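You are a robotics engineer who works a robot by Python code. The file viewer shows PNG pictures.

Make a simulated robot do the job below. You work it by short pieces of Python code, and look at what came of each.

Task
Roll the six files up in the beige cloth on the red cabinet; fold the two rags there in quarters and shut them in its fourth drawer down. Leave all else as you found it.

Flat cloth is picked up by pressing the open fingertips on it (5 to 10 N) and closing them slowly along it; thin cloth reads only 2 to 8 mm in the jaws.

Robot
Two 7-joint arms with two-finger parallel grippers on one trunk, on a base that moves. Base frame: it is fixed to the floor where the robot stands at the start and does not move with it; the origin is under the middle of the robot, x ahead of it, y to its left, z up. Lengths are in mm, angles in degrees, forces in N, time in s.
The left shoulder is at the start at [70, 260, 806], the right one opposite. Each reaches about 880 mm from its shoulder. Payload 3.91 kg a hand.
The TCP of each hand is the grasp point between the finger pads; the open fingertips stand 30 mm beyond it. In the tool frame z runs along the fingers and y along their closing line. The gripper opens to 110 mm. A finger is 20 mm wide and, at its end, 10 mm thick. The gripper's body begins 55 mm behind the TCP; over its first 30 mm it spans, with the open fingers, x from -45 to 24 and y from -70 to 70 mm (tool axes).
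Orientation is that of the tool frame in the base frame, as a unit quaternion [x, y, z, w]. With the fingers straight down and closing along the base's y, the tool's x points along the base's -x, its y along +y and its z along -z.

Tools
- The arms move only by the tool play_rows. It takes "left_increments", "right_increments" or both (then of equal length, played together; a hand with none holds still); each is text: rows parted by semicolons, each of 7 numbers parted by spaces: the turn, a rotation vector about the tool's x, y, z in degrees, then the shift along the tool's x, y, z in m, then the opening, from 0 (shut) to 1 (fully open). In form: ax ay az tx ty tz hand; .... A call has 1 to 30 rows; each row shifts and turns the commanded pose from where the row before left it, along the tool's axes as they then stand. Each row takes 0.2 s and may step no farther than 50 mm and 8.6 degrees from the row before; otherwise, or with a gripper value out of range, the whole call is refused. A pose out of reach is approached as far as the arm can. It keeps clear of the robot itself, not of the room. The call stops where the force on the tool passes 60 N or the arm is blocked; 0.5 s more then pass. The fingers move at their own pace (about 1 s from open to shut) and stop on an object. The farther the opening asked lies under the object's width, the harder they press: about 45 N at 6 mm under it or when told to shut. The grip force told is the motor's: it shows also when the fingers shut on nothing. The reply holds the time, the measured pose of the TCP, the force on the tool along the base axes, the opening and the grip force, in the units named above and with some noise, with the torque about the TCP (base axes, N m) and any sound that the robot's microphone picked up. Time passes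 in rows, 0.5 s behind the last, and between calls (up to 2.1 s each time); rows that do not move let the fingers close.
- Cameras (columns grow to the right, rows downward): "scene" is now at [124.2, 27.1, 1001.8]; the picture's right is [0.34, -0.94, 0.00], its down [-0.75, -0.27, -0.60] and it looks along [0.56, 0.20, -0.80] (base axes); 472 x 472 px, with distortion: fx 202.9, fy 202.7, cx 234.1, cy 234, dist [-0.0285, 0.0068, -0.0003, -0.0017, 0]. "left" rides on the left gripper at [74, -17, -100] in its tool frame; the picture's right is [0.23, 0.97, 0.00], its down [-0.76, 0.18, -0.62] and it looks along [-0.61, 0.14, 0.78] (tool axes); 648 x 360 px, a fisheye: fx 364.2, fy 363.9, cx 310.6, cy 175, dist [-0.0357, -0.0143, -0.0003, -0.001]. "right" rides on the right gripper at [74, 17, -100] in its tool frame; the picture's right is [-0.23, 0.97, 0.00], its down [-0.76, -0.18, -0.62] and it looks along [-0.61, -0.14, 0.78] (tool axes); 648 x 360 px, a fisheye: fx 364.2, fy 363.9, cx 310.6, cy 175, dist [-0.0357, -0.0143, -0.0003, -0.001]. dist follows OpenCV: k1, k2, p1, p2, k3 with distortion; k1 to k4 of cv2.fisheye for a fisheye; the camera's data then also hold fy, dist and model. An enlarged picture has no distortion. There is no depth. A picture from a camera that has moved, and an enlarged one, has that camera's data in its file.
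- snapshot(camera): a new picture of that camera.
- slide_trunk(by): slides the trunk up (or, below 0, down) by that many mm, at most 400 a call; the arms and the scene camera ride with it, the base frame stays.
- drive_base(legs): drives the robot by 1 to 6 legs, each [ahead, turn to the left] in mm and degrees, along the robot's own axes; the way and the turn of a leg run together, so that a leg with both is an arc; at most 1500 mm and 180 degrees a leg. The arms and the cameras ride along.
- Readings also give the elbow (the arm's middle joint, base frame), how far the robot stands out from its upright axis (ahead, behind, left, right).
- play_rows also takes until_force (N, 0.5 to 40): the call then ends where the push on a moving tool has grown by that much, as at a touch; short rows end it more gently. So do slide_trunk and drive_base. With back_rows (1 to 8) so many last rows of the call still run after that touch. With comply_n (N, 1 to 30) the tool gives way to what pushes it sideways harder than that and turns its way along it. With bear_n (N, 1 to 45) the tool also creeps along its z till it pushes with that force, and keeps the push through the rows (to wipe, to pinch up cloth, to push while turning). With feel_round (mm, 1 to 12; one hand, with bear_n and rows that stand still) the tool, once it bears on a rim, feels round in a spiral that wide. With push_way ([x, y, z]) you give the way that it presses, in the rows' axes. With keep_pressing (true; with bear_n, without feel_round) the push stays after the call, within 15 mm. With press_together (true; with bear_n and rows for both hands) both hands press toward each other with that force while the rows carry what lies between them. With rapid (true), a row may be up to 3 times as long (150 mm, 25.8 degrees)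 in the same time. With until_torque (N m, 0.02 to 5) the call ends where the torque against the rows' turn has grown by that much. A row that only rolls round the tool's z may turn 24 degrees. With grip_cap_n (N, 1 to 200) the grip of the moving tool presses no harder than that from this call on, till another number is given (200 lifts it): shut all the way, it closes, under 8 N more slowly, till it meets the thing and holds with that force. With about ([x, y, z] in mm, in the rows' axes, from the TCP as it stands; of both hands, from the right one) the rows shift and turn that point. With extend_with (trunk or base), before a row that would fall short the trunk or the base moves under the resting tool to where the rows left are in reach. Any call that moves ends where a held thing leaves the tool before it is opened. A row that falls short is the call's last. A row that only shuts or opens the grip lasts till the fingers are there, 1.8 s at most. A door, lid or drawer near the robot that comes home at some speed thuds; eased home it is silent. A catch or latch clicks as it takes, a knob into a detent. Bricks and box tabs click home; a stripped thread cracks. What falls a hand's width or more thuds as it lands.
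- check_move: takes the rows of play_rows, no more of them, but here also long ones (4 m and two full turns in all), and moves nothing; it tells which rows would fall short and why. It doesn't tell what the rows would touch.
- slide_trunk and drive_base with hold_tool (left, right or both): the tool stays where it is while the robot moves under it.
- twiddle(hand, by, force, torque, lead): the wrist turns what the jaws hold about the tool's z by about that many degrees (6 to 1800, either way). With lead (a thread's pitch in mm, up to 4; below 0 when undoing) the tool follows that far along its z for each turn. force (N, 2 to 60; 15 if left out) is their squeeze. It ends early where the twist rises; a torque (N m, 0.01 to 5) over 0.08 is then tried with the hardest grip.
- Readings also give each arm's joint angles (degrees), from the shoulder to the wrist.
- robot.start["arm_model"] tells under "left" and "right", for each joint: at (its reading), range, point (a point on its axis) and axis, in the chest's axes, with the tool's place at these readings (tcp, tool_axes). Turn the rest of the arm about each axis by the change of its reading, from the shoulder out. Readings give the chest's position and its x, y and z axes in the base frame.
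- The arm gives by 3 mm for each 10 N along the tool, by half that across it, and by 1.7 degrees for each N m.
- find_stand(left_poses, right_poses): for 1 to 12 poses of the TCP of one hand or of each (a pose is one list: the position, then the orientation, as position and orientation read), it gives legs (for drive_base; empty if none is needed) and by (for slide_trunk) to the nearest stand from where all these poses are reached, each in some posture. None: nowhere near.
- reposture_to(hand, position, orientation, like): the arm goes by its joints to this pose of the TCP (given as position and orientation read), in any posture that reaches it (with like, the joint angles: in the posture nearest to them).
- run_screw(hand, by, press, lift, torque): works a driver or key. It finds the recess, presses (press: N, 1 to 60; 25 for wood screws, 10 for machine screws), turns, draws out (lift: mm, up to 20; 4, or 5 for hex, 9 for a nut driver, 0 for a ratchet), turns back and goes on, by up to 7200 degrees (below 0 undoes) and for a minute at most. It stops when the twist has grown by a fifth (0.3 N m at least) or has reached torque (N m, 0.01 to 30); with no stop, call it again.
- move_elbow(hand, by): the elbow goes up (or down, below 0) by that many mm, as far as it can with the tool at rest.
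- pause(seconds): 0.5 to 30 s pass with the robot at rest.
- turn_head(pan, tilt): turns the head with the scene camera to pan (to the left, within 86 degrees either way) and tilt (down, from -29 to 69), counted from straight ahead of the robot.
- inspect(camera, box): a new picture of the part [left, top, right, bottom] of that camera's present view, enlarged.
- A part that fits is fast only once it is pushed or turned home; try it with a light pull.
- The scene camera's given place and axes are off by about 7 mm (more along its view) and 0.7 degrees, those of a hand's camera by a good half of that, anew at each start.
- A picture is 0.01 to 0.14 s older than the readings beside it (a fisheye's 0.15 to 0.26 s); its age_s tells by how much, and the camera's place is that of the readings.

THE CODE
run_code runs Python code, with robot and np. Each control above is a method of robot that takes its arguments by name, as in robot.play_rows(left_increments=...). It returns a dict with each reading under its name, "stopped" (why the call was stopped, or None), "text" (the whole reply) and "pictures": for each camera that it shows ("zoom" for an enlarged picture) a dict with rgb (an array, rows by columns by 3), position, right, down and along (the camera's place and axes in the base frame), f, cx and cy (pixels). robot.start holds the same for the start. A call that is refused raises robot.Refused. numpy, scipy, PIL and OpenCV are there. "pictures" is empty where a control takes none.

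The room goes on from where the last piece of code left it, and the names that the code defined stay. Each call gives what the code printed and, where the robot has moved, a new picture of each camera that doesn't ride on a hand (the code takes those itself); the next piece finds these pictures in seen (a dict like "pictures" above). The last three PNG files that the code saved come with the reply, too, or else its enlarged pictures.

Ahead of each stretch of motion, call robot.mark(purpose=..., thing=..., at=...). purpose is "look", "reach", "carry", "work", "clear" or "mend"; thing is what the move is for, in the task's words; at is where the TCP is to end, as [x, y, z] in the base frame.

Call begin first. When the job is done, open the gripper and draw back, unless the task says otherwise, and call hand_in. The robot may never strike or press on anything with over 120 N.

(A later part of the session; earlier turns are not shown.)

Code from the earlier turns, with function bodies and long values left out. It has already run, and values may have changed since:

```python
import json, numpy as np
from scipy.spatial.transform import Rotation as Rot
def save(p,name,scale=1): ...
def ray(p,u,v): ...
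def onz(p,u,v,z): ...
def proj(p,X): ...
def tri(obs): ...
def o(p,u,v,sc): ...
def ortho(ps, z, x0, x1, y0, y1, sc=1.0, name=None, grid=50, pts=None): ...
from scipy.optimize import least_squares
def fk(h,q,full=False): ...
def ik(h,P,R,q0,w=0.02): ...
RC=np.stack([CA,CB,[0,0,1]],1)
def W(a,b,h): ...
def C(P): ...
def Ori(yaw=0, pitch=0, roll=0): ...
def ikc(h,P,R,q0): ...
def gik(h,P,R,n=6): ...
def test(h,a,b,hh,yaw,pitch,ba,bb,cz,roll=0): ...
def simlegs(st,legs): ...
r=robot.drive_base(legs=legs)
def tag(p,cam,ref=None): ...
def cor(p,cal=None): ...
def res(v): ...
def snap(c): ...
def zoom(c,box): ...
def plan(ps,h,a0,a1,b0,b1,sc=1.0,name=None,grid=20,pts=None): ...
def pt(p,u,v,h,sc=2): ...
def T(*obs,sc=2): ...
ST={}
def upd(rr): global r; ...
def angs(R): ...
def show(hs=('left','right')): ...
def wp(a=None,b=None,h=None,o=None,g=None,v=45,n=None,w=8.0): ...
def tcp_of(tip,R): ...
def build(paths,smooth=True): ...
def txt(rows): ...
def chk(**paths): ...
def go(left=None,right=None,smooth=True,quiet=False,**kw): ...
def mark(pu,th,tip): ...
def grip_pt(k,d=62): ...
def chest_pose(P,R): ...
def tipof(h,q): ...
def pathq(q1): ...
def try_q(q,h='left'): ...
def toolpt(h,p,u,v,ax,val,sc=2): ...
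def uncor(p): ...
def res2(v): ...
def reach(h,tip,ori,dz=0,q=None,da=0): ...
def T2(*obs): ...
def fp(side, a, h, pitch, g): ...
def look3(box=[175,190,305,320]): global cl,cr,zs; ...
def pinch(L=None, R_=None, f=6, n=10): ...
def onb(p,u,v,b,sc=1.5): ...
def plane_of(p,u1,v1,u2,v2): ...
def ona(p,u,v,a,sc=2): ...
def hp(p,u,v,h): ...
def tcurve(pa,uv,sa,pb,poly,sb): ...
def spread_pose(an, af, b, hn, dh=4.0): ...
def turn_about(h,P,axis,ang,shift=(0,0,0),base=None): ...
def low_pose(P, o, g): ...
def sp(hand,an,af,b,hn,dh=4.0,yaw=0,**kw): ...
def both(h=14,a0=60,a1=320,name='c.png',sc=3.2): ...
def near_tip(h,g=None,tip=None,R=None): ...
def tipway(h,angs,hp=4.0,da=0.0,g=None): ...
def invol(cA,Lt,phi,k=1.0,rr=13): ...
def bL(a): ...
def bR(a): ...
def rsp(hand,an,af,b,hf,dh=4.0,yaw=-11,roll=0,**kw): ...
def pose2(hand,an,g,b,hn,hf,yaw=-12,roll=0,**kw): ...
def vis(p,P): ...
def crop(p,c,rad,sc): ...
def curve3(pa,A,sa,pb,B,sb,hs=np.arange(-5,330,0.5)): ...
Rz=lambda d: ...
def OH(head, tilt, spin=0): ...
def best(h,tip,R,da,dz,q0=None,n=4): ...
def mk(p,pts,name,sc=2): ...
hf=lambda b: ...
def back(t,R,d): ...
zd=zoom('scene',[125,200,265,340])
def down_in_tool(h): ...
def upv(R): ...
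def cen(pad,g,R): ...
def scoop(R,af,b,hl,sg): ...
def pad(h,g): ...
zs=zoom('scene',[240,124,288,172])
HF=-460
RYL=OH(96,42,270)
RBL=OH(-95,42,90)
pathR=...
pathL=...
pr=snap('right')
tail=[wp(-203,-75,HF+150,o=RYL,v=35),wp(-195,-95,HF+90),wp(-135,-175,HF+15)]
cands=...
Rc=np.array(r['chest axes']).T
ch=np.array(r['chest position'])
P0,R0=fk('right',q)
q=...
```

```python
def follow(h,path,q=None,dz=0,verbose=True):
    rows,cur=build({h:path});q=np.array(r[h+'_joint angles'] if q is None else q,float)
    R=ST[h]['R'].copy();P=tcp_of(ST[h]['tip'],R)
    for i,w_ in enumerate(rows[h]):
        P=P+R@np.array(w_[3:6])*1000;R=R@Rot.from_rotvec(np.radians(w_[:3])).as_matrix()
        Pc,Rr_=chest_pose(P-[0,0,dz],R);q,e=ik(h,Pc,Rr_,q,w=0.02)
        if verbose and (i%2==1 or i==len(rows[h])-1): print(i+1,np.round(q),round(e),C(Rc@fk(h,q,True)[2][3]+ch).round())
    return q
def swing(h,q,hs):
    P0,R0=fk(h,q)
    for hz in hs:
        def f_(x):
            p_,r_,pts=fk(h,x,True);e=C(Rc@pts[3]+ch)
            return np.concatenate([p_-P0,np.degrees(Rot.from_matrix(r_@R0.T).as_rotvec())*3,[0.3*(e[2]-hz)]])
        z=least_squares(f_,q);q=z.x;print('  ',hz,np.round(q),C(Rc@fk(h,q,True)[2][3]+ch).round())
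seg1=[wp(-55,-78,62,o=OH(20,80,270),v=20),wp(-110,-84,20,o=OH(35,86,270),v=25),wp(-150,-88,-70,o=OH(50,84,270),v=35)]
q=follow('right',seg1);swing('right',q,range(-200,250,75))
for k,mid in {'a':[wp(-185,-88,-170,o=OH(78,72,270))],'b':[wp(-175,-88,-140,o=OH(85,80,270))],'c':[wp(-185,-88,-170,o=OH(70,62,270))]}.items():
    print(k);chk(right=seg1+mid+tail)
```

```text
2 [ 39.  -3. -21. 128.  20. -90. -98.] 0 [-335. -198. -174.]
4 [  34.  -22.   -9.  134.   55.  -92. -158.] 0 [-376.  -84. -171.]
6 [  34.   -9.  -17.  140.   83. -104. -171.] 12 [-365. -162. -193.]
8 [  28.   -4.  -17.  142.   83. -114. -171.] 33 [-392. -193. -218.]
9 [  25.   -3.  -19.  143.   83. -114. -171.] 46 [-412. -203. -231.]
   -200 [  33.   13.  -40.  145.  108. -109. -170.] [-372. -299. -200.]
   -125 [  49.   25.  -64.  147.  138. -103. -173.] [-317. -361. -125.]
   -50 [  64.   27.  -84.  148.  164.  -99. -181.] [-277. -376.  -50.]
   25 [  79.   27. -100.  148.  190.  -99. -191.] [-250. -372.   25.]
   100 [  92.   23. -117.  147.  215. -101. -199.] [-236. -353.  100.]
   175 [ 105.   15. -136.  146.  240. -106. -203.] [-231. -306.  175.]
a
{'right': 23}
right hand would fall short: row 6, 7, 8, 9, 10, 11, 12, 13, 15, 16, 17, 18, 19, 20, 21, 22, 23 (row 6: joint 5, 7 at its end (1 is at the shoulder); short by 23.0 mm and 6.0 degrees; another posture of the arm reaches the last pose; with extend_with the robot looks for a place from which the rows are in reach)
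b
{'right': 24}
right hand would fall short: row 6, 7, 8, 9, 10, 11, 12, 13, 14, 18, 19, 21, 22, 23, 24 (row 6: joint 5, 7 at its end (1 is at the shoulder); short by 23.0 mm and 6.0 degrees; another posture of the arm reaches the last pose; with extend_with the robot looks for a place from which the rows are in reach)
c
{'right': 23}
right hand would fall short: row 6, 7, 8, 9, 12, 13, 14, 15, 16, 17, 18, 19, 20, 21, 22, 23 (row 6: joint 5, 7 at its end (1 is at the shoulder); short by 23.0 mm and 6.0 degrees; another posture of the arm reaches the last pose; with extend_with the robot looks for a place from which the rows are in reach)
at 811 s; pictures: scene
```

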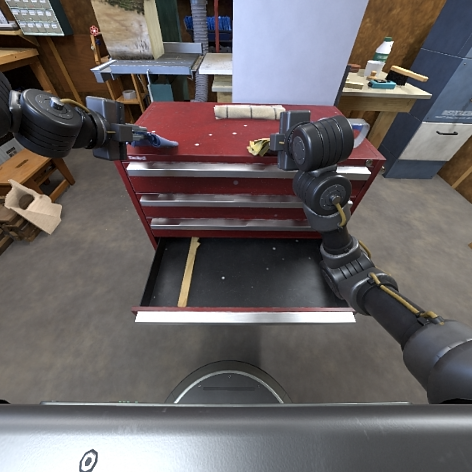

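```python
for dz in (100,150):
    q=np.array(r['right_joint angles'],float)
    for d in np.linspace(0,dz,6):
        Pc,Rr_=chest_pose(tcp_of(ST['right']['tip'],ST['right']['R'])-[0,0,d],ST['right']['R']);q,e=ik('right',Pc,Rr_,q,w=0.02)
    print('dz',dz,np.round(q));swing('right',q,range(-150,300,75))
    print(best('right',(-135,-175,HF+15),RYL,0,dz,q0=[51,29,-83,61,-44,19,-66]),best('left',(-212,110,HF+15),RBL,0,dz,q0=[51,29,-83,61,-44,19,-66]))
# joint-space way
q0_=np.array(r['right_joint angles'],float)
for tip,Rt in (((-190,-90,-60),OH(75,45,270)),((-150,-90,60),OH(60,50,270))):
    e,m,q1=best('right',tip,Rt,0,0,q0=[85,45,-85,115,-45,-20,0]);print(e,m,q1)
    for t_ in np.linspace(0,1,9):
        qq=q0_+(q1-q0_)*t_;P,R=fk('right',qq);Rw=RC.T@Rc@R
        print('   ',tipof('right',qq).round(),'tilt',round(np.degrees(np.arccos(-Rw[2,2]))),'head',round(np.degrees(np.arctan2(Rw[1,2],Rw[0,2]))),'xz',round(np.degrees(np.arcsin(Rw[2,0]))))
```

```text
dz 100 [ 40.  14. -40. 119.  15. -85. -67.]
   -150 [ 45.  15. -51. 118.  44. -85. -86.] [-319. -305. -150.]
   -75 [  61.   16.  -75.  115.  100.  -90. -118.] [-266. -303.  -75.]
   0 [  75.   17.  -96.  113.  120.  -96. -117.] [-238. -309.   -0.]
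   75 [  88.   14. -118.  111.  133. -102. -109.] [-222. -294.   75.]
   150 [ 101.    6. -142.  110.  147. -108.  -96.] [-220. -245.  150.]
   225 [ 111.  -15. -177.  109.  167. -116.  -74.] [-247. -127.  202.]
(0, 0.8, array([  52,   17, -118,   24,  -19,   52,  -60])) (0, 0.56, array([ 42,  20, -82,  52, -42,  14, -77]))
dz 150 [ 40.  20. -49. 117.  20. -78. -62.]
   -150 [ 43.  23. -49. 117.   1. -78. -41.] [-337. -356. -150.]
   -75 [ 57.  28. -57. 116. -44. -76.  12.] [-294. -383.  -75.]
   0 [ 72.  29. -74. 116. -56. -73.  39.] [-264. -388.   -0.]
   75 [ 86.  28. -93. 116. -56. -70.  57.] [-246. -378.   75.]
   150 [ 100.   23. -113.  116.  -52.  -66.   72.] [-237. -348.  150.]
   225 [ 113.   12. -133.  116.  -44.  -63.   87.] [-242. -286.  225.]
(20, 0.88, array([  44,   11, -127,   10,    0,   54,  -44])) (0, 0.66, array([ 43,  10, -97,  31, -32,  29, -75]))
0 0.76 [ 95  52 -86 127 -50   5   6]
    [-15. -73.  59.] tilt 68 head 10 xz 0
    [-12. -49. 127.] tilt 84 head 12 xz 6
    [-28. -12. 170.] tilt 95 head 20 xz 14
    [-53.  26. 179.] tilt 100 head 32 xz 21
    [-80.  52. 155.] tilt 96 head 45 xz 28
    [-105.   55.  105.] tilt 86 head 55 xz 30
    [-129.   29.   43.] tilt 73 head 62 xz 25
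    [-156.  -22.  -17.] tilt 58 head 68 xz 14
    [-193.  -91.  -66.] tilt 44 head 76 xz -1
0 0.73 [112  50 -85 125 -52   5  26]
    [-15. -73.  59.] tilt 68 head 10 xz 0
    [-13. -48. 149.] tilt 86 head 12 xz 4
    [-33. -10. 212.] tilt 99 head 20 xz 10
    [-63.  30. 240.] tilt 105 head 33 xz 17
    [-91.  57. 232.] tilt 102 head 46 xz 23
    [-111.   60.  198.] tilt 92 head 54 xz 26
    [-123.   35.  151.] tilt 79 head 59 xz 22
    [-134.  -16.  103.] tilt 64 head 60 xz 13
    [-153.  -86.   64.] tilt 50 head 60 xz 1
at 811 s; pictures: none, as the robot has not moved
```

```python
import time
def chk_t(**paths):
    rows,cur=build(paths);n=len(next(iter(rows.values())))
    if n>30: return 'long'
    return robot.check_move(**{h+'_increments':txt(v) for h,v in rows.items()})['text']
rs=np.random.default_rng(1);good=[];t0_=time.time();k=0
while time.time()-t0_<45 and k<150:
    k+=1
    U=rs.uniform
    c=[(U(-70,-40),U(-140,-50),U(50,95),U(-10,25),U(68,95)),(U(-160,-110),U(-200,0),U(-100,20),U(0,55),U(60,98)),(U(-200,-170),U(-170,-40),U(-220,-120),U(35,90),U(45,85))]
    pth=[wp(x[0],x[1],x[2],o=OH(x[3],x[4],270),v=40) for x in c]+tail
    tx=chk_t(right=pth)
    if 'every row' in tx: good.append(np.round(c))
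print(k,len(good))
for g_ in good[:10]: print(g_.tolist())
```

```text
150 18
[[-61.0, -104.0, 92.0, -3.0, 95.0], [-122.0, -128.0, -23.0, 21.0, 74.0], [-185.0, -168.0, -171.0, 88.0, 56.0]]
[[-62.0, -88.0, 86.0, -1.0, 76.0], [-119.0, -51.0, -85.0, 44.0, 92.0], [-195.0, -88.0, -200.0, 48.0, 65.0]]
[[-56.0, -82.0, 67.0, 25.0, 79.0], [-145.0, -37.0, -44.0, 15.0, 71.0], [-172.0, -45.0, -155.0, 50.0, 73.0]]
[[-49.0, -53.0, 84.0, 15.0, 88.0], [-120.0, -146.0, -25.0, 44.0, 94.0], [-173.0, -52.0, -210.0, 56.0, 63.0]]
[[-42.0, -61.0, 56.0, 18.0, 86.0], [-139.0, -195.0, -80.0, 41.0, 63.0], [-191.0, -137.0, -145.0, 55.0, 48.0]]
[[-59.0, -111.0, 82.0, 1.0, 87.0], [-133.0, -22.0, -12.0, 22.0, 78.0], [-186.0, -57.0, -206.0, 58.0, 66.0]]
[[-41.0, -74.0, 87.0, 21.0, 75.0], [-111.0, -122.0, -40.0, 10.0, 91.0], [-190.0, -80.0, -198.0, 54.0, 60.0]]
[[-66.0, -52.0, 87.0, 19.0, 93.0], [-112.0, -121.0, -10.0, 35.0, 81.0], [-180.0, -128.0, -134.0, 57.0, 51.0]]
[[-44.0, -60.0, 75.0, 16.0, 87.0], [-119.0, -144.0, -72.0, 41.0, 96.0], [-193.0, -96.0, -166.0, 56.0, 75.0]]
[[-46.0, -54.0, 92.0, 18.0, 80.0], [-122.0, -153.0, 8.0, 15.0, 97.0], [-191.0, -136.0, -186.0, 62.0, 53.0]]
at 811 s; pictures: scene
```

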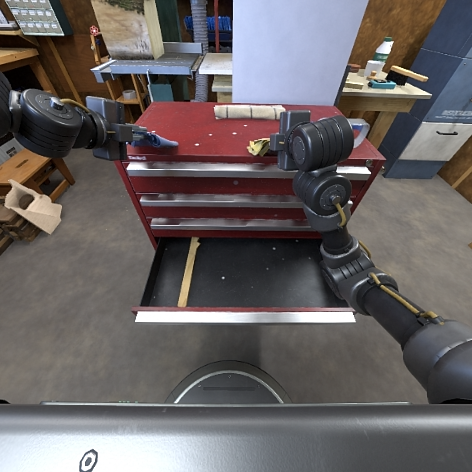

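```python
res_=[]
for h1,t1,a1,hh1 in ((15,84,-55,88),(12,80,-55,85),(18,88,-60,88)):
  for h2,t2,a2,b2 in ((22,86,-128,-105),(15,80,-135,-90),(30,88,-125,-120),(20,75,-135,-90)):
    pth=[wp(a1,-76,hh1,o=OH(h1,t1,270),v=22,w=6),wp(a2,b2,-15,o=OH(h2,t2,270),v=32),wp(-188,-95,-190,o=OH(56,62,270),v=40)]
    tx=chk_t(right=pth+tail);print(h1,t1,h2,t2,tx[:110])
```

```text
15 84 22 86 every row is in reach
15 84 15 80 right hand would fall short: row 8 (row 8: joint 4 at its end (1 is at the shoulder); short by 9.0 mm and 0.0 
15 84 30 88 right hand would fall short: row 6, 7, 8, 12, 13, 14, 15, 16, 17, 18, 19, 20, 21, 22, 23, 24 (row 6: joint 5, 
15 84 20 75 right hand would fall short: row 7, 8, 9, 12, 13, 14, 15, 16, 17, 18, 19, 20, 21, 22, 23 (row 7: the arm would
12 80 22 86 every row is in reach
12 80 15 80 right hand would fall short: row 8 (row 8: joint 4 at its end (1 is at the shoulder); short by 8.0 mm and 0.0 
12 80 30 88 right hand would fall short: row 7, 8, 12, 13, 14, 15, 16, 17, 18, 19, 20, 21, 22, 23, 24 (row 7: joint 4, 5, 
12 80 20 75 right hand would fall short: row 7, 8, 9, 12, 13, 14, 15, 16, 17, 18, 19, 20, 21, 22, 23 (row 7: joint 4 at it
18 88 22 86 right hand would fall short: row 4 (row 4: the arm can't take that pose from this posture; short by 5.0 mm and
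18 88 15 80 right hand would fall short: row 4, 8 (row 4: the arm can't take that pose from this posture; short by 5.0 mm 
18 88 30 88 right hand would fall short: row 4, 8, 9, 13, 14, 15, 16, 17, 18, 19, 20, 21, 22, 23, 24, 25 (row 4: the arm c
18 88 20 75 right hand would fall short: row 4, 9, 10, 13, 14, 15, 16, 17, 18, 19, 20, 21, 22, 23, 24 (row 4: the arm can'
at 811 s; pictures: scene
```

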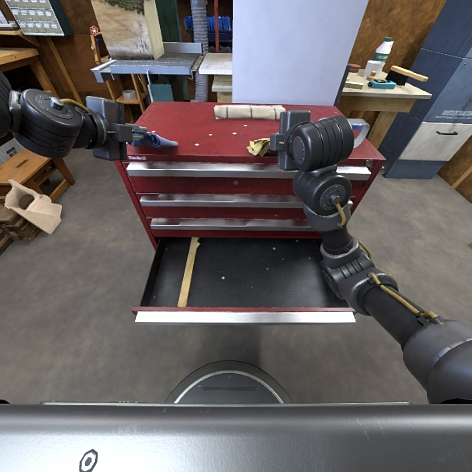

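```python
mark('carry','both folded rags into the fourth drawer',(-135,-175,-475))
upd(robot.slide_trunk(by=160,hold_tool='both'));show();print(C(r['right_elbow']),r['chest position'])
Rc=np.array(r['chest axes']).T;ch=np.array(r['chest position'])
swing('right',np.array(r['right_joint angles'],float),range(-150,300,75))
pathR=[wp(-45,-78,102,o=OH(22,60,270),v=25),wp(-135,-88,65,o=OH(48,48,270),v=35),wp(-190,-85,-40,o=OH(78,42,270),v=40),wp(-203,-75,HF+310,o=RYL,v=35)]
print(chk_t(right=pathR))
```

```text
left tip [-19.6 261.2  67.2] ypr [-128.5   60.   -34.4] open 4.8 grip 12.7 F [0.  0.1 0.1] q [ 80  54 -91 118 -20 -44  11]
right tip [-15.6 -72.8  58.7] ypr [114.1  65.7  22.3] open 4.0 grip 44.9 F [-1.4  1.5  0. ] q [ 40  21 -51 117  21 -77 -61]
t 814.2 stopped None []
[-346.9 -340.2   -8.8] [-144.8, 158.9, 1142.1]
   -150 [  23.   -6.  -24.  117.   33.  -69. -112.] [-424. -181.  -77.]
   -75 [  26.   -7.  -27.  116.   49.  -70. -123.] [-409. -173.  -67.]
   0 [ 41.  22. -52. 117.  14. -77. -53.] [-343. -351.    0.]
   75 [ 55.  29. -60. 116. -30. -76.   1.] [-302. -390.   75.]
   150 [ 70.  30. -75. 116. -47. -74.  32.] [-269. -394.  150.]
   225 [ 85.  29. -94. 115. -51. -71.  52.] [-248. -382.  225.]
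every row is in reach
at 814 s; pictures: scene
```

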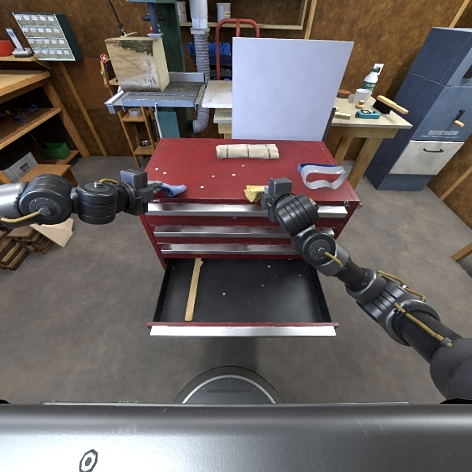

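```python
ok=0
for k in range(12):
    U=lambda s: rs.uniform(-s,s)
    pth=[wp(-45+U(8),-78+U(8),102+U(8),o=OH(22+U(4),60+U(4),270),v=25),wp(-135+U(8),-88+U(8),65+U(8),o=OH(48+U(5),48+U(4),270),v=35),wp(-190,-85,-40,o=OH(78,42,270),v=40),wp(-203,-75,HF+310,o=RYL,v=35)]
    tx=chk_t(right=pth);ok+='every row' in tx
    if 'every row' not in tx: print(tx[:140])
print(ok)
```

```text
12
at 814 s; pictures: scene
```

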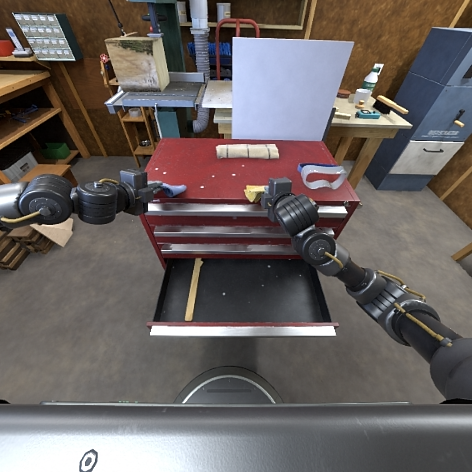

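```python
ST['right']['g']=0;ST['left']['g']=0
pathL=[wp(-48,262,108,o=OH(-28,57,90),v=25),wp(-135,245,75,o=OH(-52,48,90),v=35),wp(-170,200,10,o=OH(-78,43,90),v=40),wp(-175,160,-50,o=OH(-90,42,90),v=35)]
print(chk_t(right=pathR,left=pathL))
go(right=pathR,left=pathL)
print(C(r['right_elbow']),C(r['left_elbow']))
pr=snap('right');save(pr,'r.png',1.5);pl=snap('left');save(pl,'l.png',1.5)
zs=zoom('scene',[150,190,310,320]);save(zs,'zs.png',2)
```

```text
every row is in reach
left tip [-175.1  159.6  -49.6] ypr [180.   -0.  -42.3] open 4.8 grip 12.5 F [ 0.4  0.3 -0.2] q [ 84  45 -98 107 -42  13 -28]
right tip [-203.2  -76.  -150.2] ypr [-175.3   -4.1   41.8] open 4.0 grip 45.2 F [-1.7  1.3  0.4] q [ 55  40 -72 100 -58   3 -46]
t 819.3 stopped None ["left joints allow a turn about the tool's z of: [150.0, -200.0]", "right joints allow a turn about the tool's z of: [220.0, -130.0]"]
[-334.6 -451.1   90.2] [-323.9  538.3  223.2]
at 820 s; pictures: scene, r.png, l.png, zs.png
```

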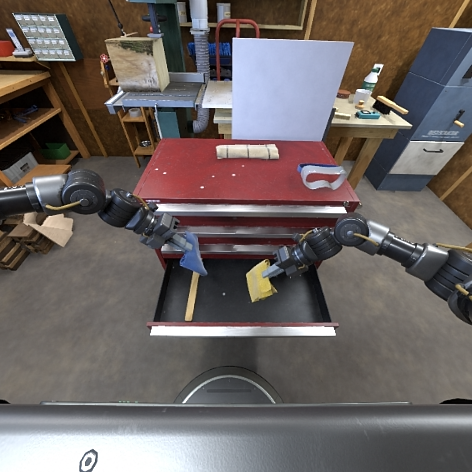

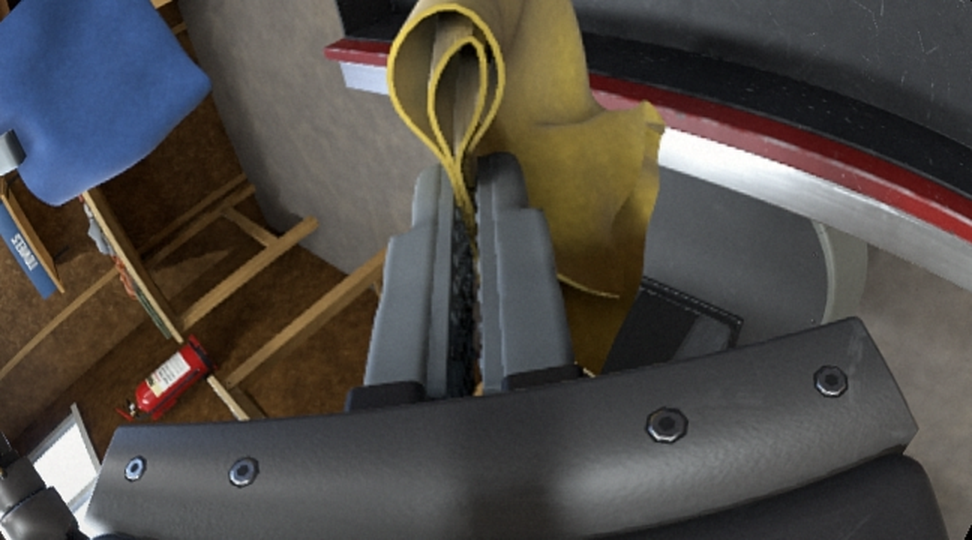

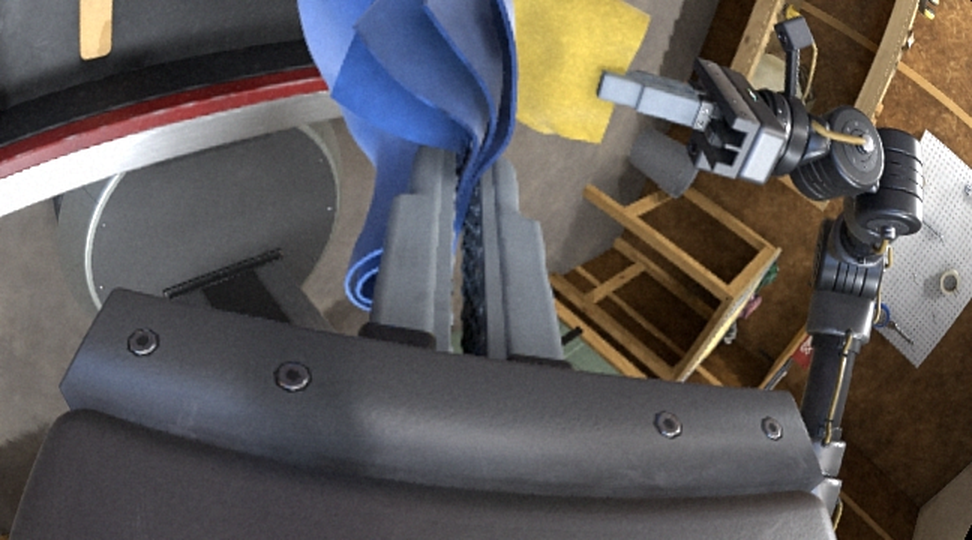

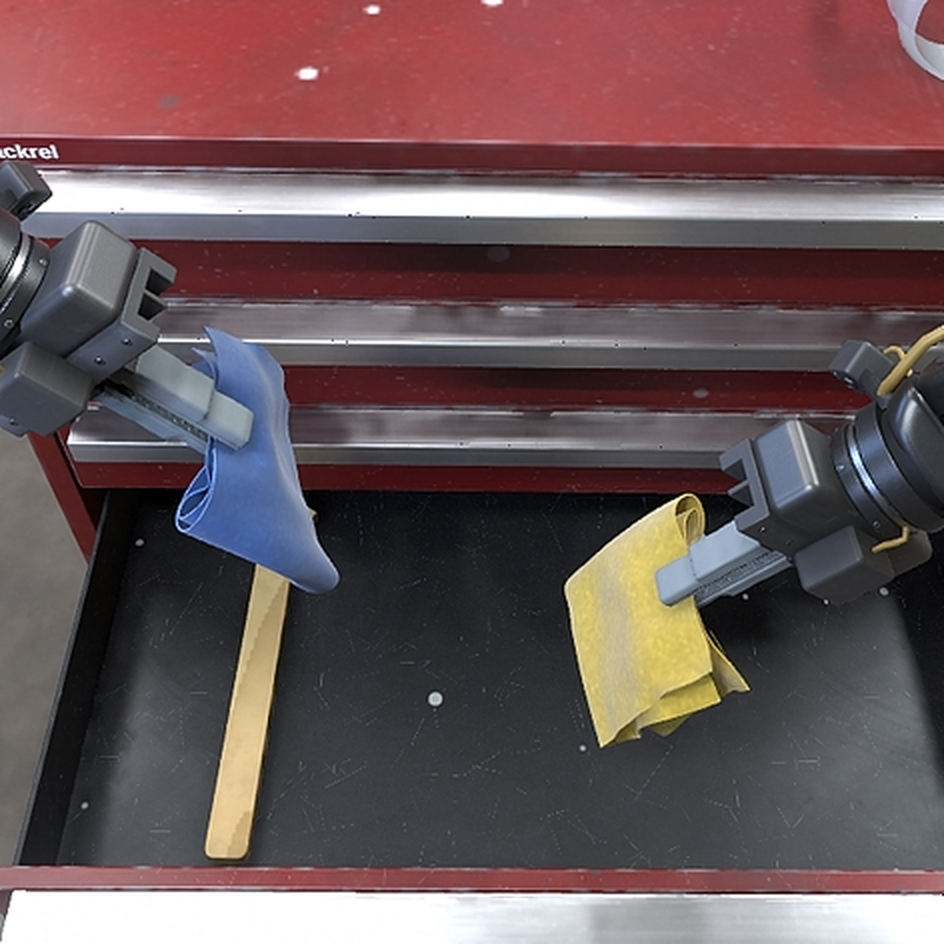

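```python
print('floor',T2((zs,435,699,2),(zd,661,517,2)),T2((zs,583,748,2),(zd,855,578,2)),T2((zs,84,805,2),(zd,199,649,2)))
print('stick end',T2((zs,226,858,2),(zd,384,712,2)), 'via left cam',T2((zs,226,858,2),(pl,96,58,1.5)))
zs_hi=zs
upd(robot.slide_trunk(by=-160));show()
pr=snap('right');save(pr,'r.png',1.5);pl=snap('left');save(pl,'l.png',1.5)
zs=zoom('scene',[190,215,300,325]);save(zs,'zs.png',2)
```

```text
floor ([-132.4, 69.0, -463.5], [0.1, 0.1]) ([-169.5, -49.3, -462.6], [0.0, 0.0]) ([-219.9, 333.2, -476.1], [0.6, 0.6])
stick end ([-265.5, 211.1, -443.5], [0.8, 0.8]) via left cam ([-260.2, 215.8, -462.6], [0.1, 0.1])
left tip [-175.4  159.8 -209.6] ypr [179.9   0.1 -42.3] open 4.8 grip 11.9 F [ 0.1  0.2 -0.5] q [ 84  45 -98 107 -42  13 -28]
right tip [-202.6  -76.1 -309.5] ypr [-175.3   -4.1   41.8] open 4.0 grip 44.8 F [-1.6  1.2  0.4] q [ 56  40 -73 100 -57   3 -46]
t 823.2 stopped None []
at 824 s; pictures: scene, r.png, l.png, zs.png
```

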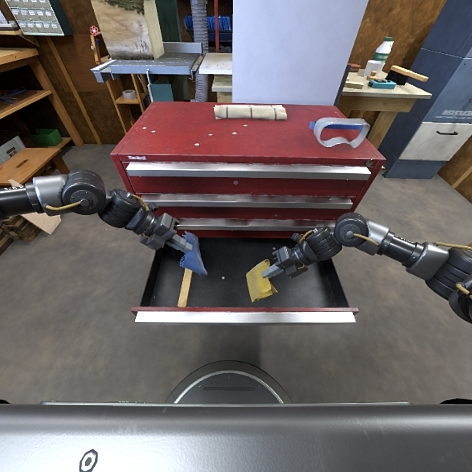

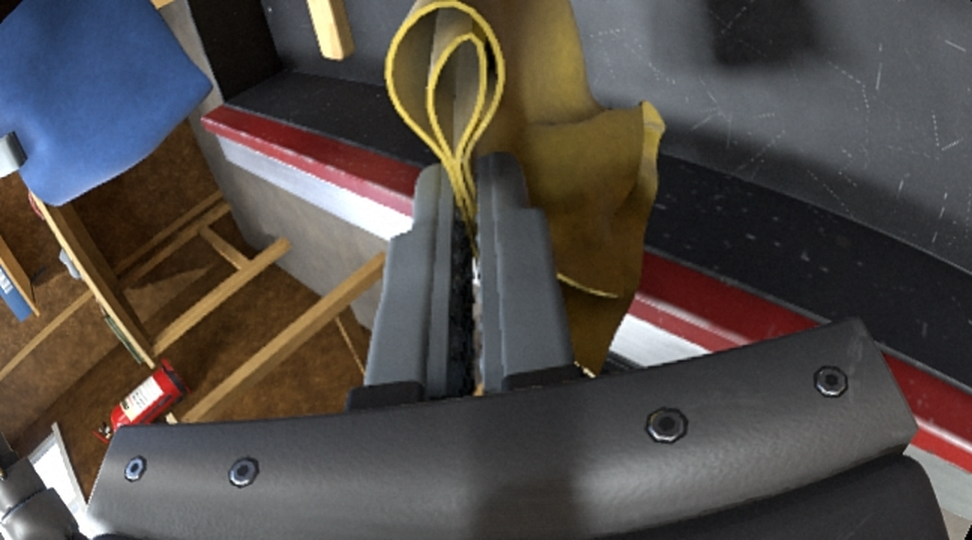

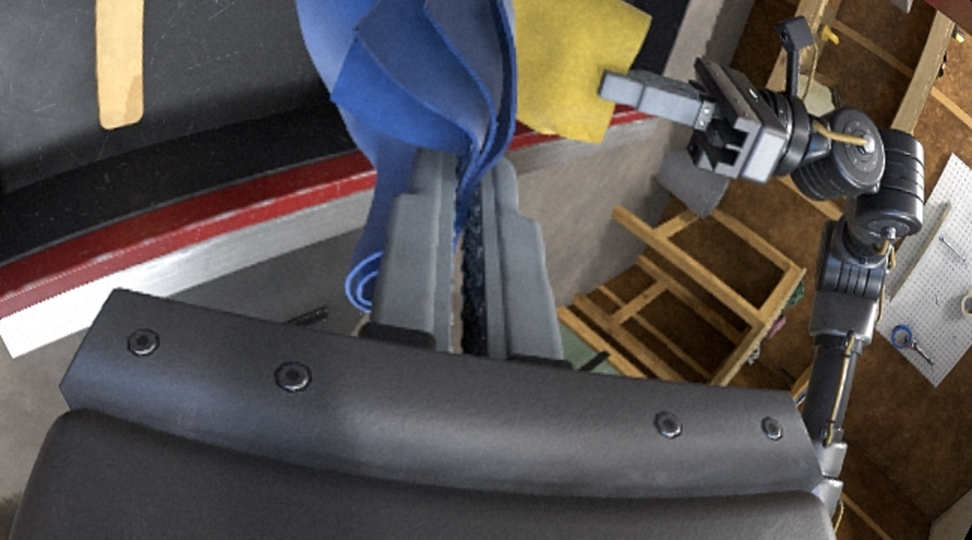

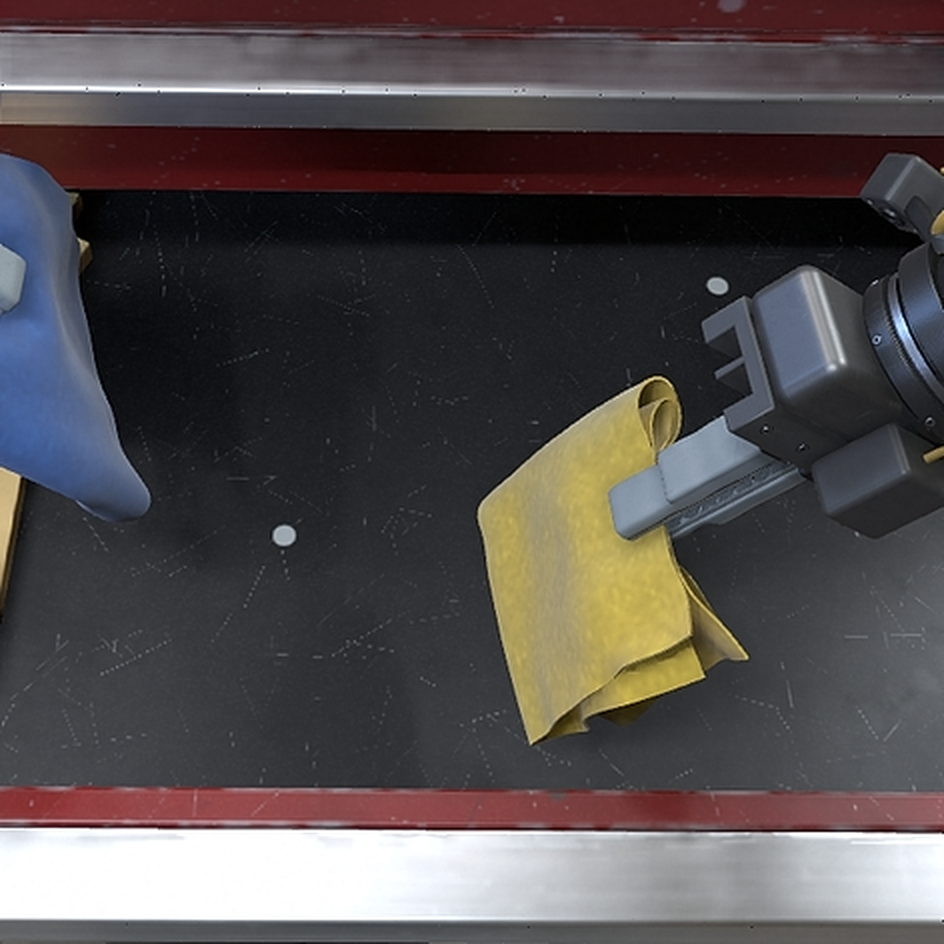

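```python
zl=zoom('left',[20,10,160,150]);save(zl,'zl.png',1.5)
zr=zoom('right',[170,0,290,90]);save(zr,'zr.png',1.5)
zy=zoom('left',[330,0,460,110]);save(zy,'zy.png',1.5)
```

```text
at 824 s; pictures: zl.png, zr.png, zy.png
```

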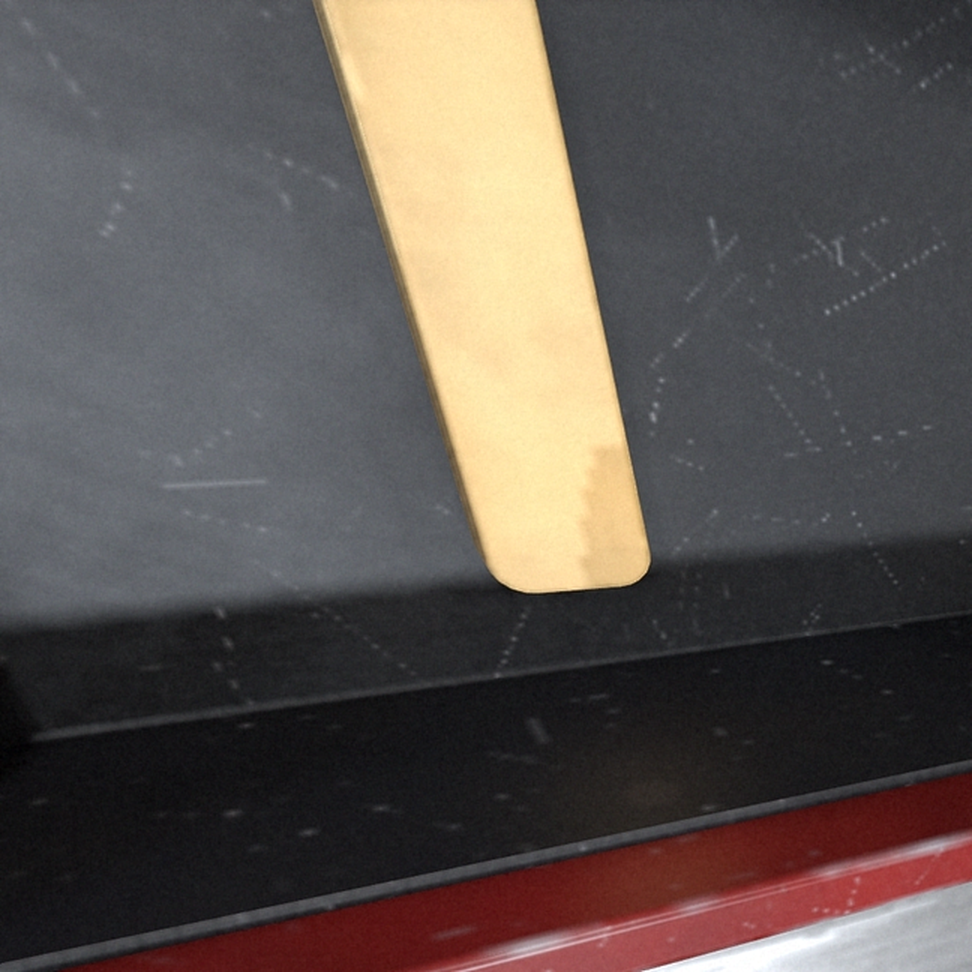

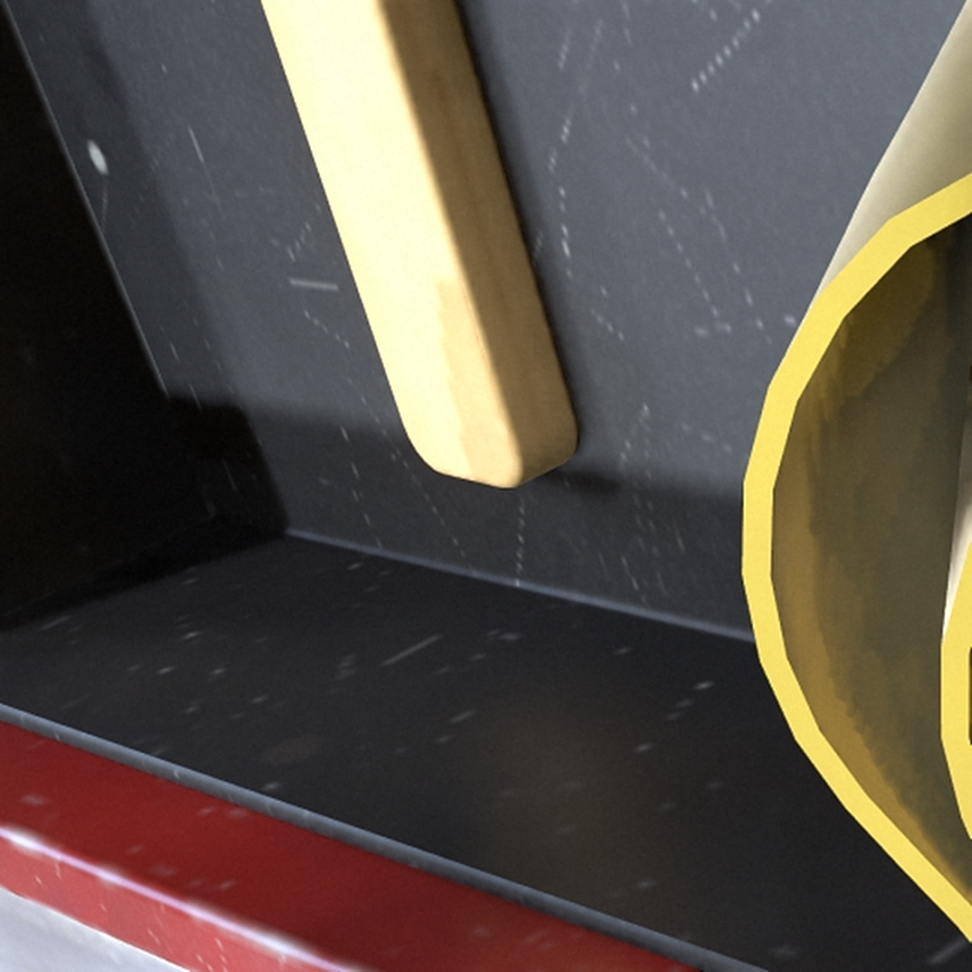

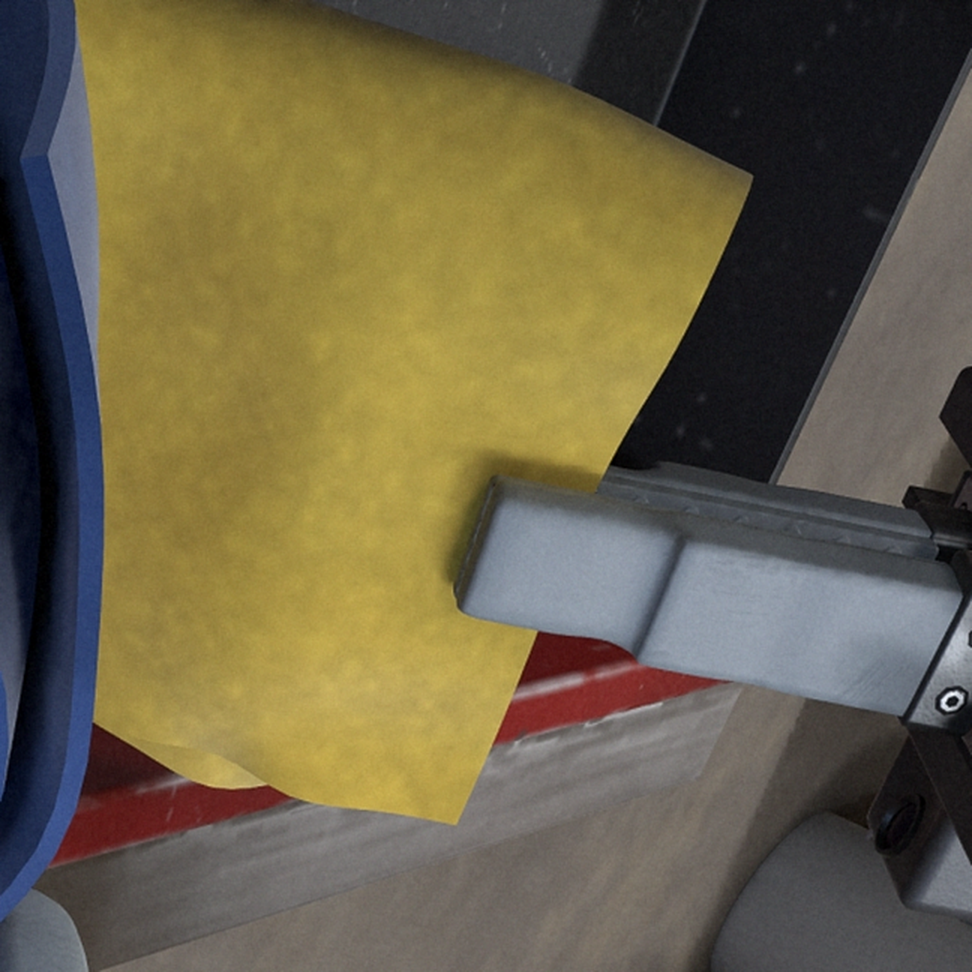

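```python
print(T2((zl,165,486,1.5),(zr,292,282,1.5)),T2((zl,265,481,1.5),(zr,336,287,1.5)),T2((zl,827,311,1.5),(zr,695,86,1.5)),T2((zl,654,415,1.5),(zr,566,248,1.5)))
print('wall foot',T2((zl,499,676,1.5),(zr,517,583,1.5)),'stick top',T2((zl,598,450,1.5),(zr,441,283,1.5)))
print('dot',T2((zr,97,157,1.5),(zd,199,649,2)))
print('Y ply1 corner',T2((pr,617,296,1.5),(zs,747,657,2)))
print('Y low corner',T2((pr,662,125,1.5),(zs,625,724,2)), 'top corner',T2((zy,458,824,1.5),(zs,692,637,2)))
```

```text
([-238.6, 276.5, -472.0], [0.9, 0.9]) ([-238.0, 261.6, -471.7], [0.9, 0.9]) ([-200.5, 148.0, -471.7], [1.3, 1.3]) ([-225.3, 189.3, -471.6], [1.3, 1.3])
wall foot ([-287.3, 233.5, -471.2], [0.7, 0.7]) stick top ([-227.5, 204.6, -457.2], [0.9, 0.9])
dot ([-221.6, 330.9, -471.6], [0.2, 0.2])
Y ply1 corner ([-246.4, -113.4, -331.5], [5.9, 5.9])
Y low corner ([-237.1, -82.2, -423.1], [2.5, 2.5]) top corner ([-254.0, -93.2, -302.2], [1.1, 1.1])
at 824 s; pictures: none, as the robot has not moved
```

```python
HF=-471.7;ST['right']['g']=0
mark('carry','yellow rag into the fourth drawer',(-140,-178,HF+15-8))
lay=[wp(-203,-62,HF+120,v=22),wp(-199,-88,HF+95,v=16),wp(-193,-122,HF+69,v=16),wp(-184,-154,HF+47,v=14),wp(-166,-173,HF+33,v=10)]
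print(chk_t(right=lay+[wp(-140,-178,HF+15)]))
go(right=lay)
pr=snap('right');save(pr,'r.png',1.5);pl=snap('left');save(pl,'l.png',1.5)
zs=zoom('scene',[235,235,315,315]);save(zs,'zs.png',2)
```

```text
every row is in reach
right tip [-165.6 -173.8 -438.9] ypr [-175.5   -4.1   41.8] open 4.0 grip 44.2 F [-1.6  1.3  0.4] q [ 51  38 -81  67 -52  20 -74]
t 826.9 stopped None ["right joints allow a turn about the tool's z of: [270.0, -130.0]"]
at 827 s; pictures: scene, r.png, l.png, zs.png
```

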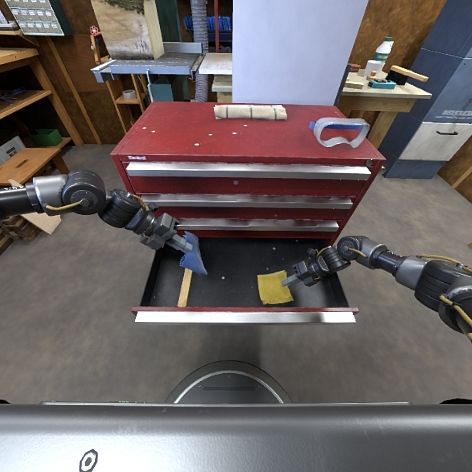

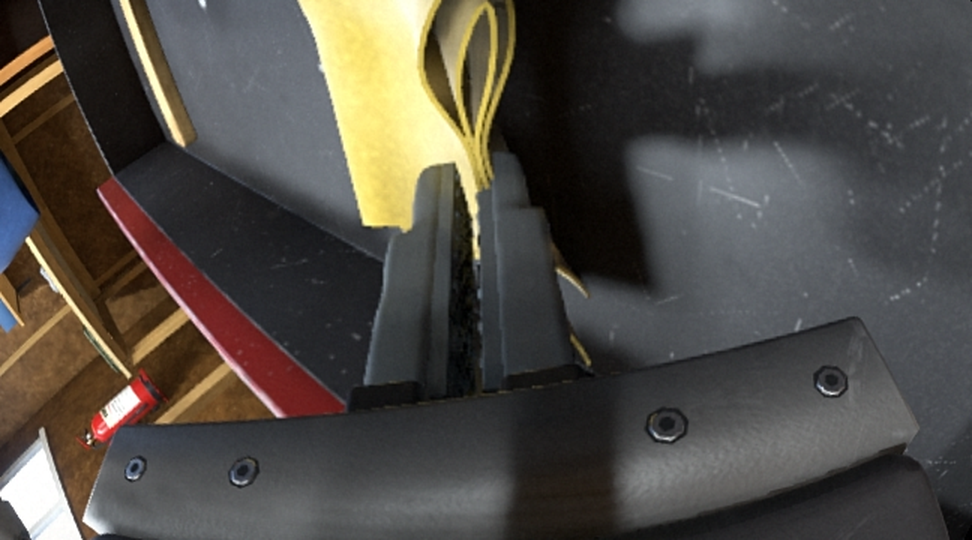

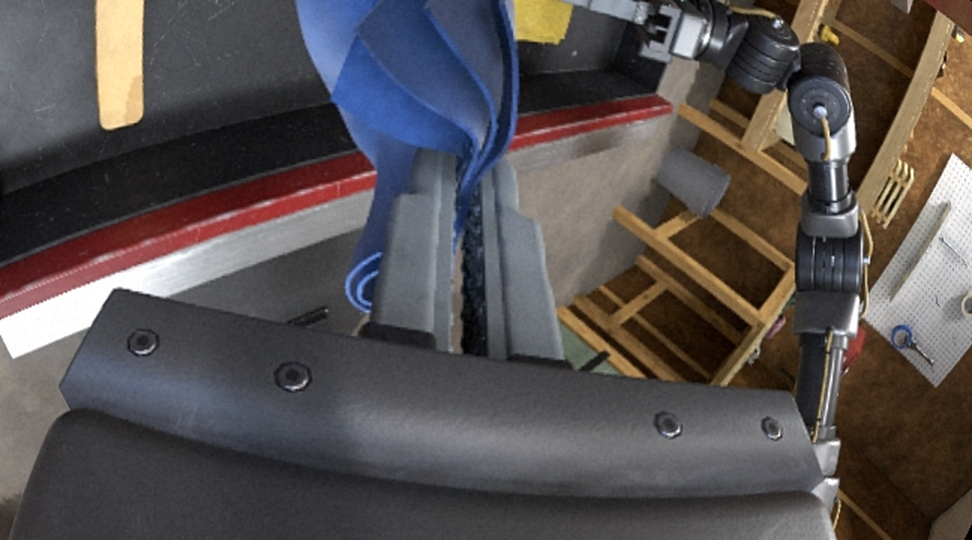

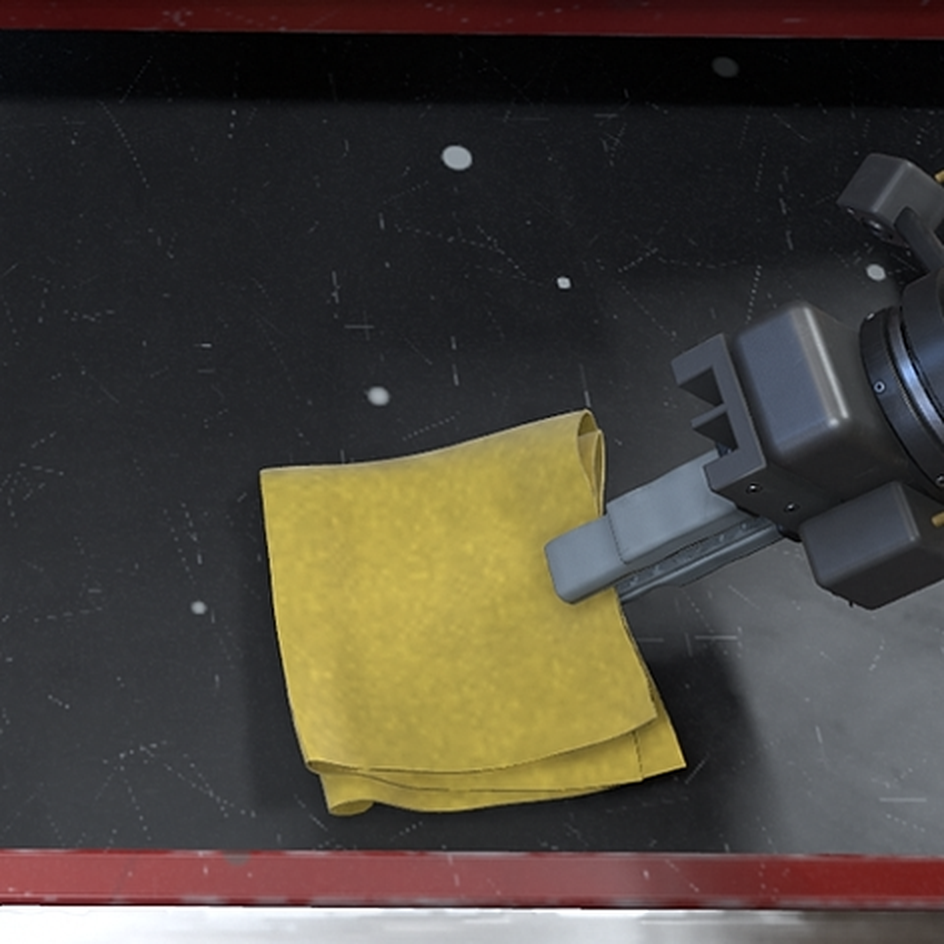

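```python
ST['right']['g']=0
go(right=[wp(-155,-177,HF+22,v=7),wp(-147,-178,HF+13,v=6)])
pr=snap('right');save(pr,'r.png',1.5)
zs=zoom('scene',[235,235,315,315]);save(zs,'zs.png',2)
```

```text
right tip [-147.  -177.3 -457.4] ypr [-175.3   -4.3   42. ] open 4.2 grip 44.2 F [-2.2  0.9  3.5] q [ 53  33 -84  56 -52  25 -78]
t 828.6 stopped None ["right joints allow a turn about the tool's z of: [280.0, -140.0]"]
at 829 s; pictures: scene, r.png, zs.png
```

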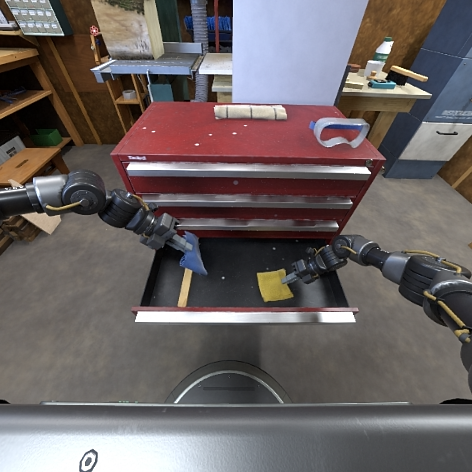

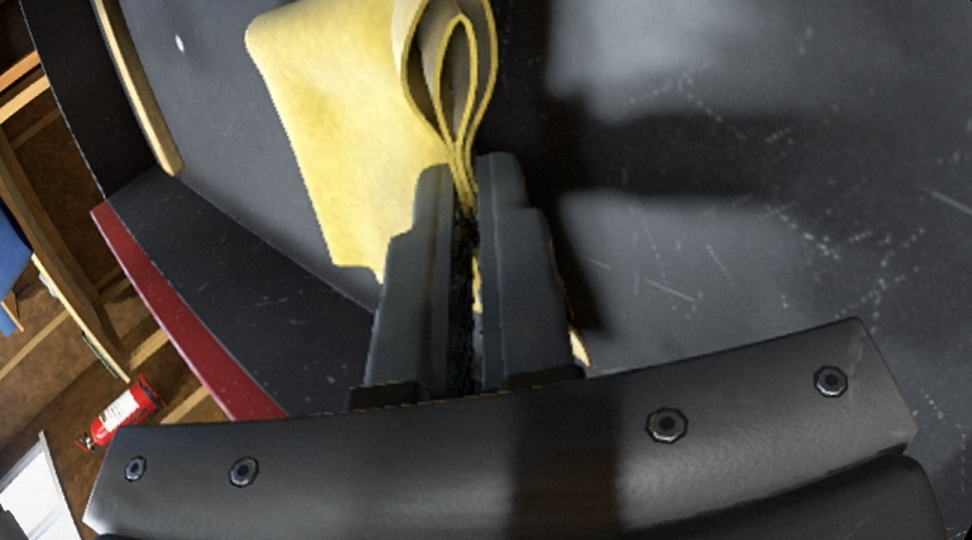

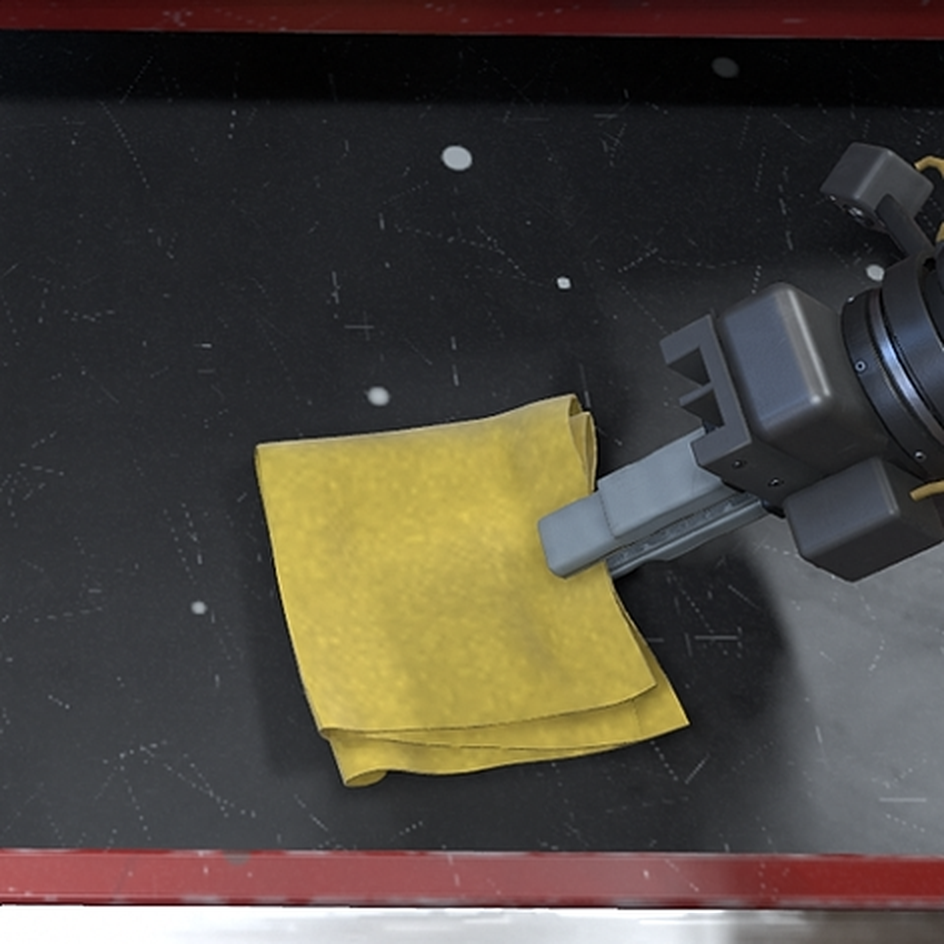

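```python
ST['right']['g']=4
t=ST['right']['tip'].copy();u_=upv(RYL);hd=np.array([np.cos(np.radians(96)),np.sin(np.radians(96)),0])
mark('clear','yellow rag',(-175,-225,-330))
t1=t+5.5*u_+[0,0,2.5]
go(right=[wp(*(t+[0,0,2.5]),o=RYL,g=4,n=1),wp(*t1,g=15,n=2),wp(n=1),wp(*(t1-24*hd+[0,0,2]),v=6),wp(*(t1-34*hd+[0,0,25]),v=14),wp(-175,-222,-340,v=35)],smooth=False)
zs=zoom('scene',[235,235,315,315]);save(zs,'zs.png',2)
pr=snap('right');save(pr,'r.png',1.5)
_=plan(zs,HF+6,-280,-40,-260,20,3.2,'pl.png',grid=20)
```

```text
right tip [-175.2 -221.7 -340.2] ypr [-175.6   -3.8   41.6] open 15.2 grip 0.1 F [-1.5  1.4  0.5] q [ 56  51 -76  85 -58  19 -66]
t 831.8 stopped None ["right joints allow a turn about the tool's z of: [250.0, -120.0]"]
at 832 s; pictures: scene, zs.png, r.png, pl.png
```

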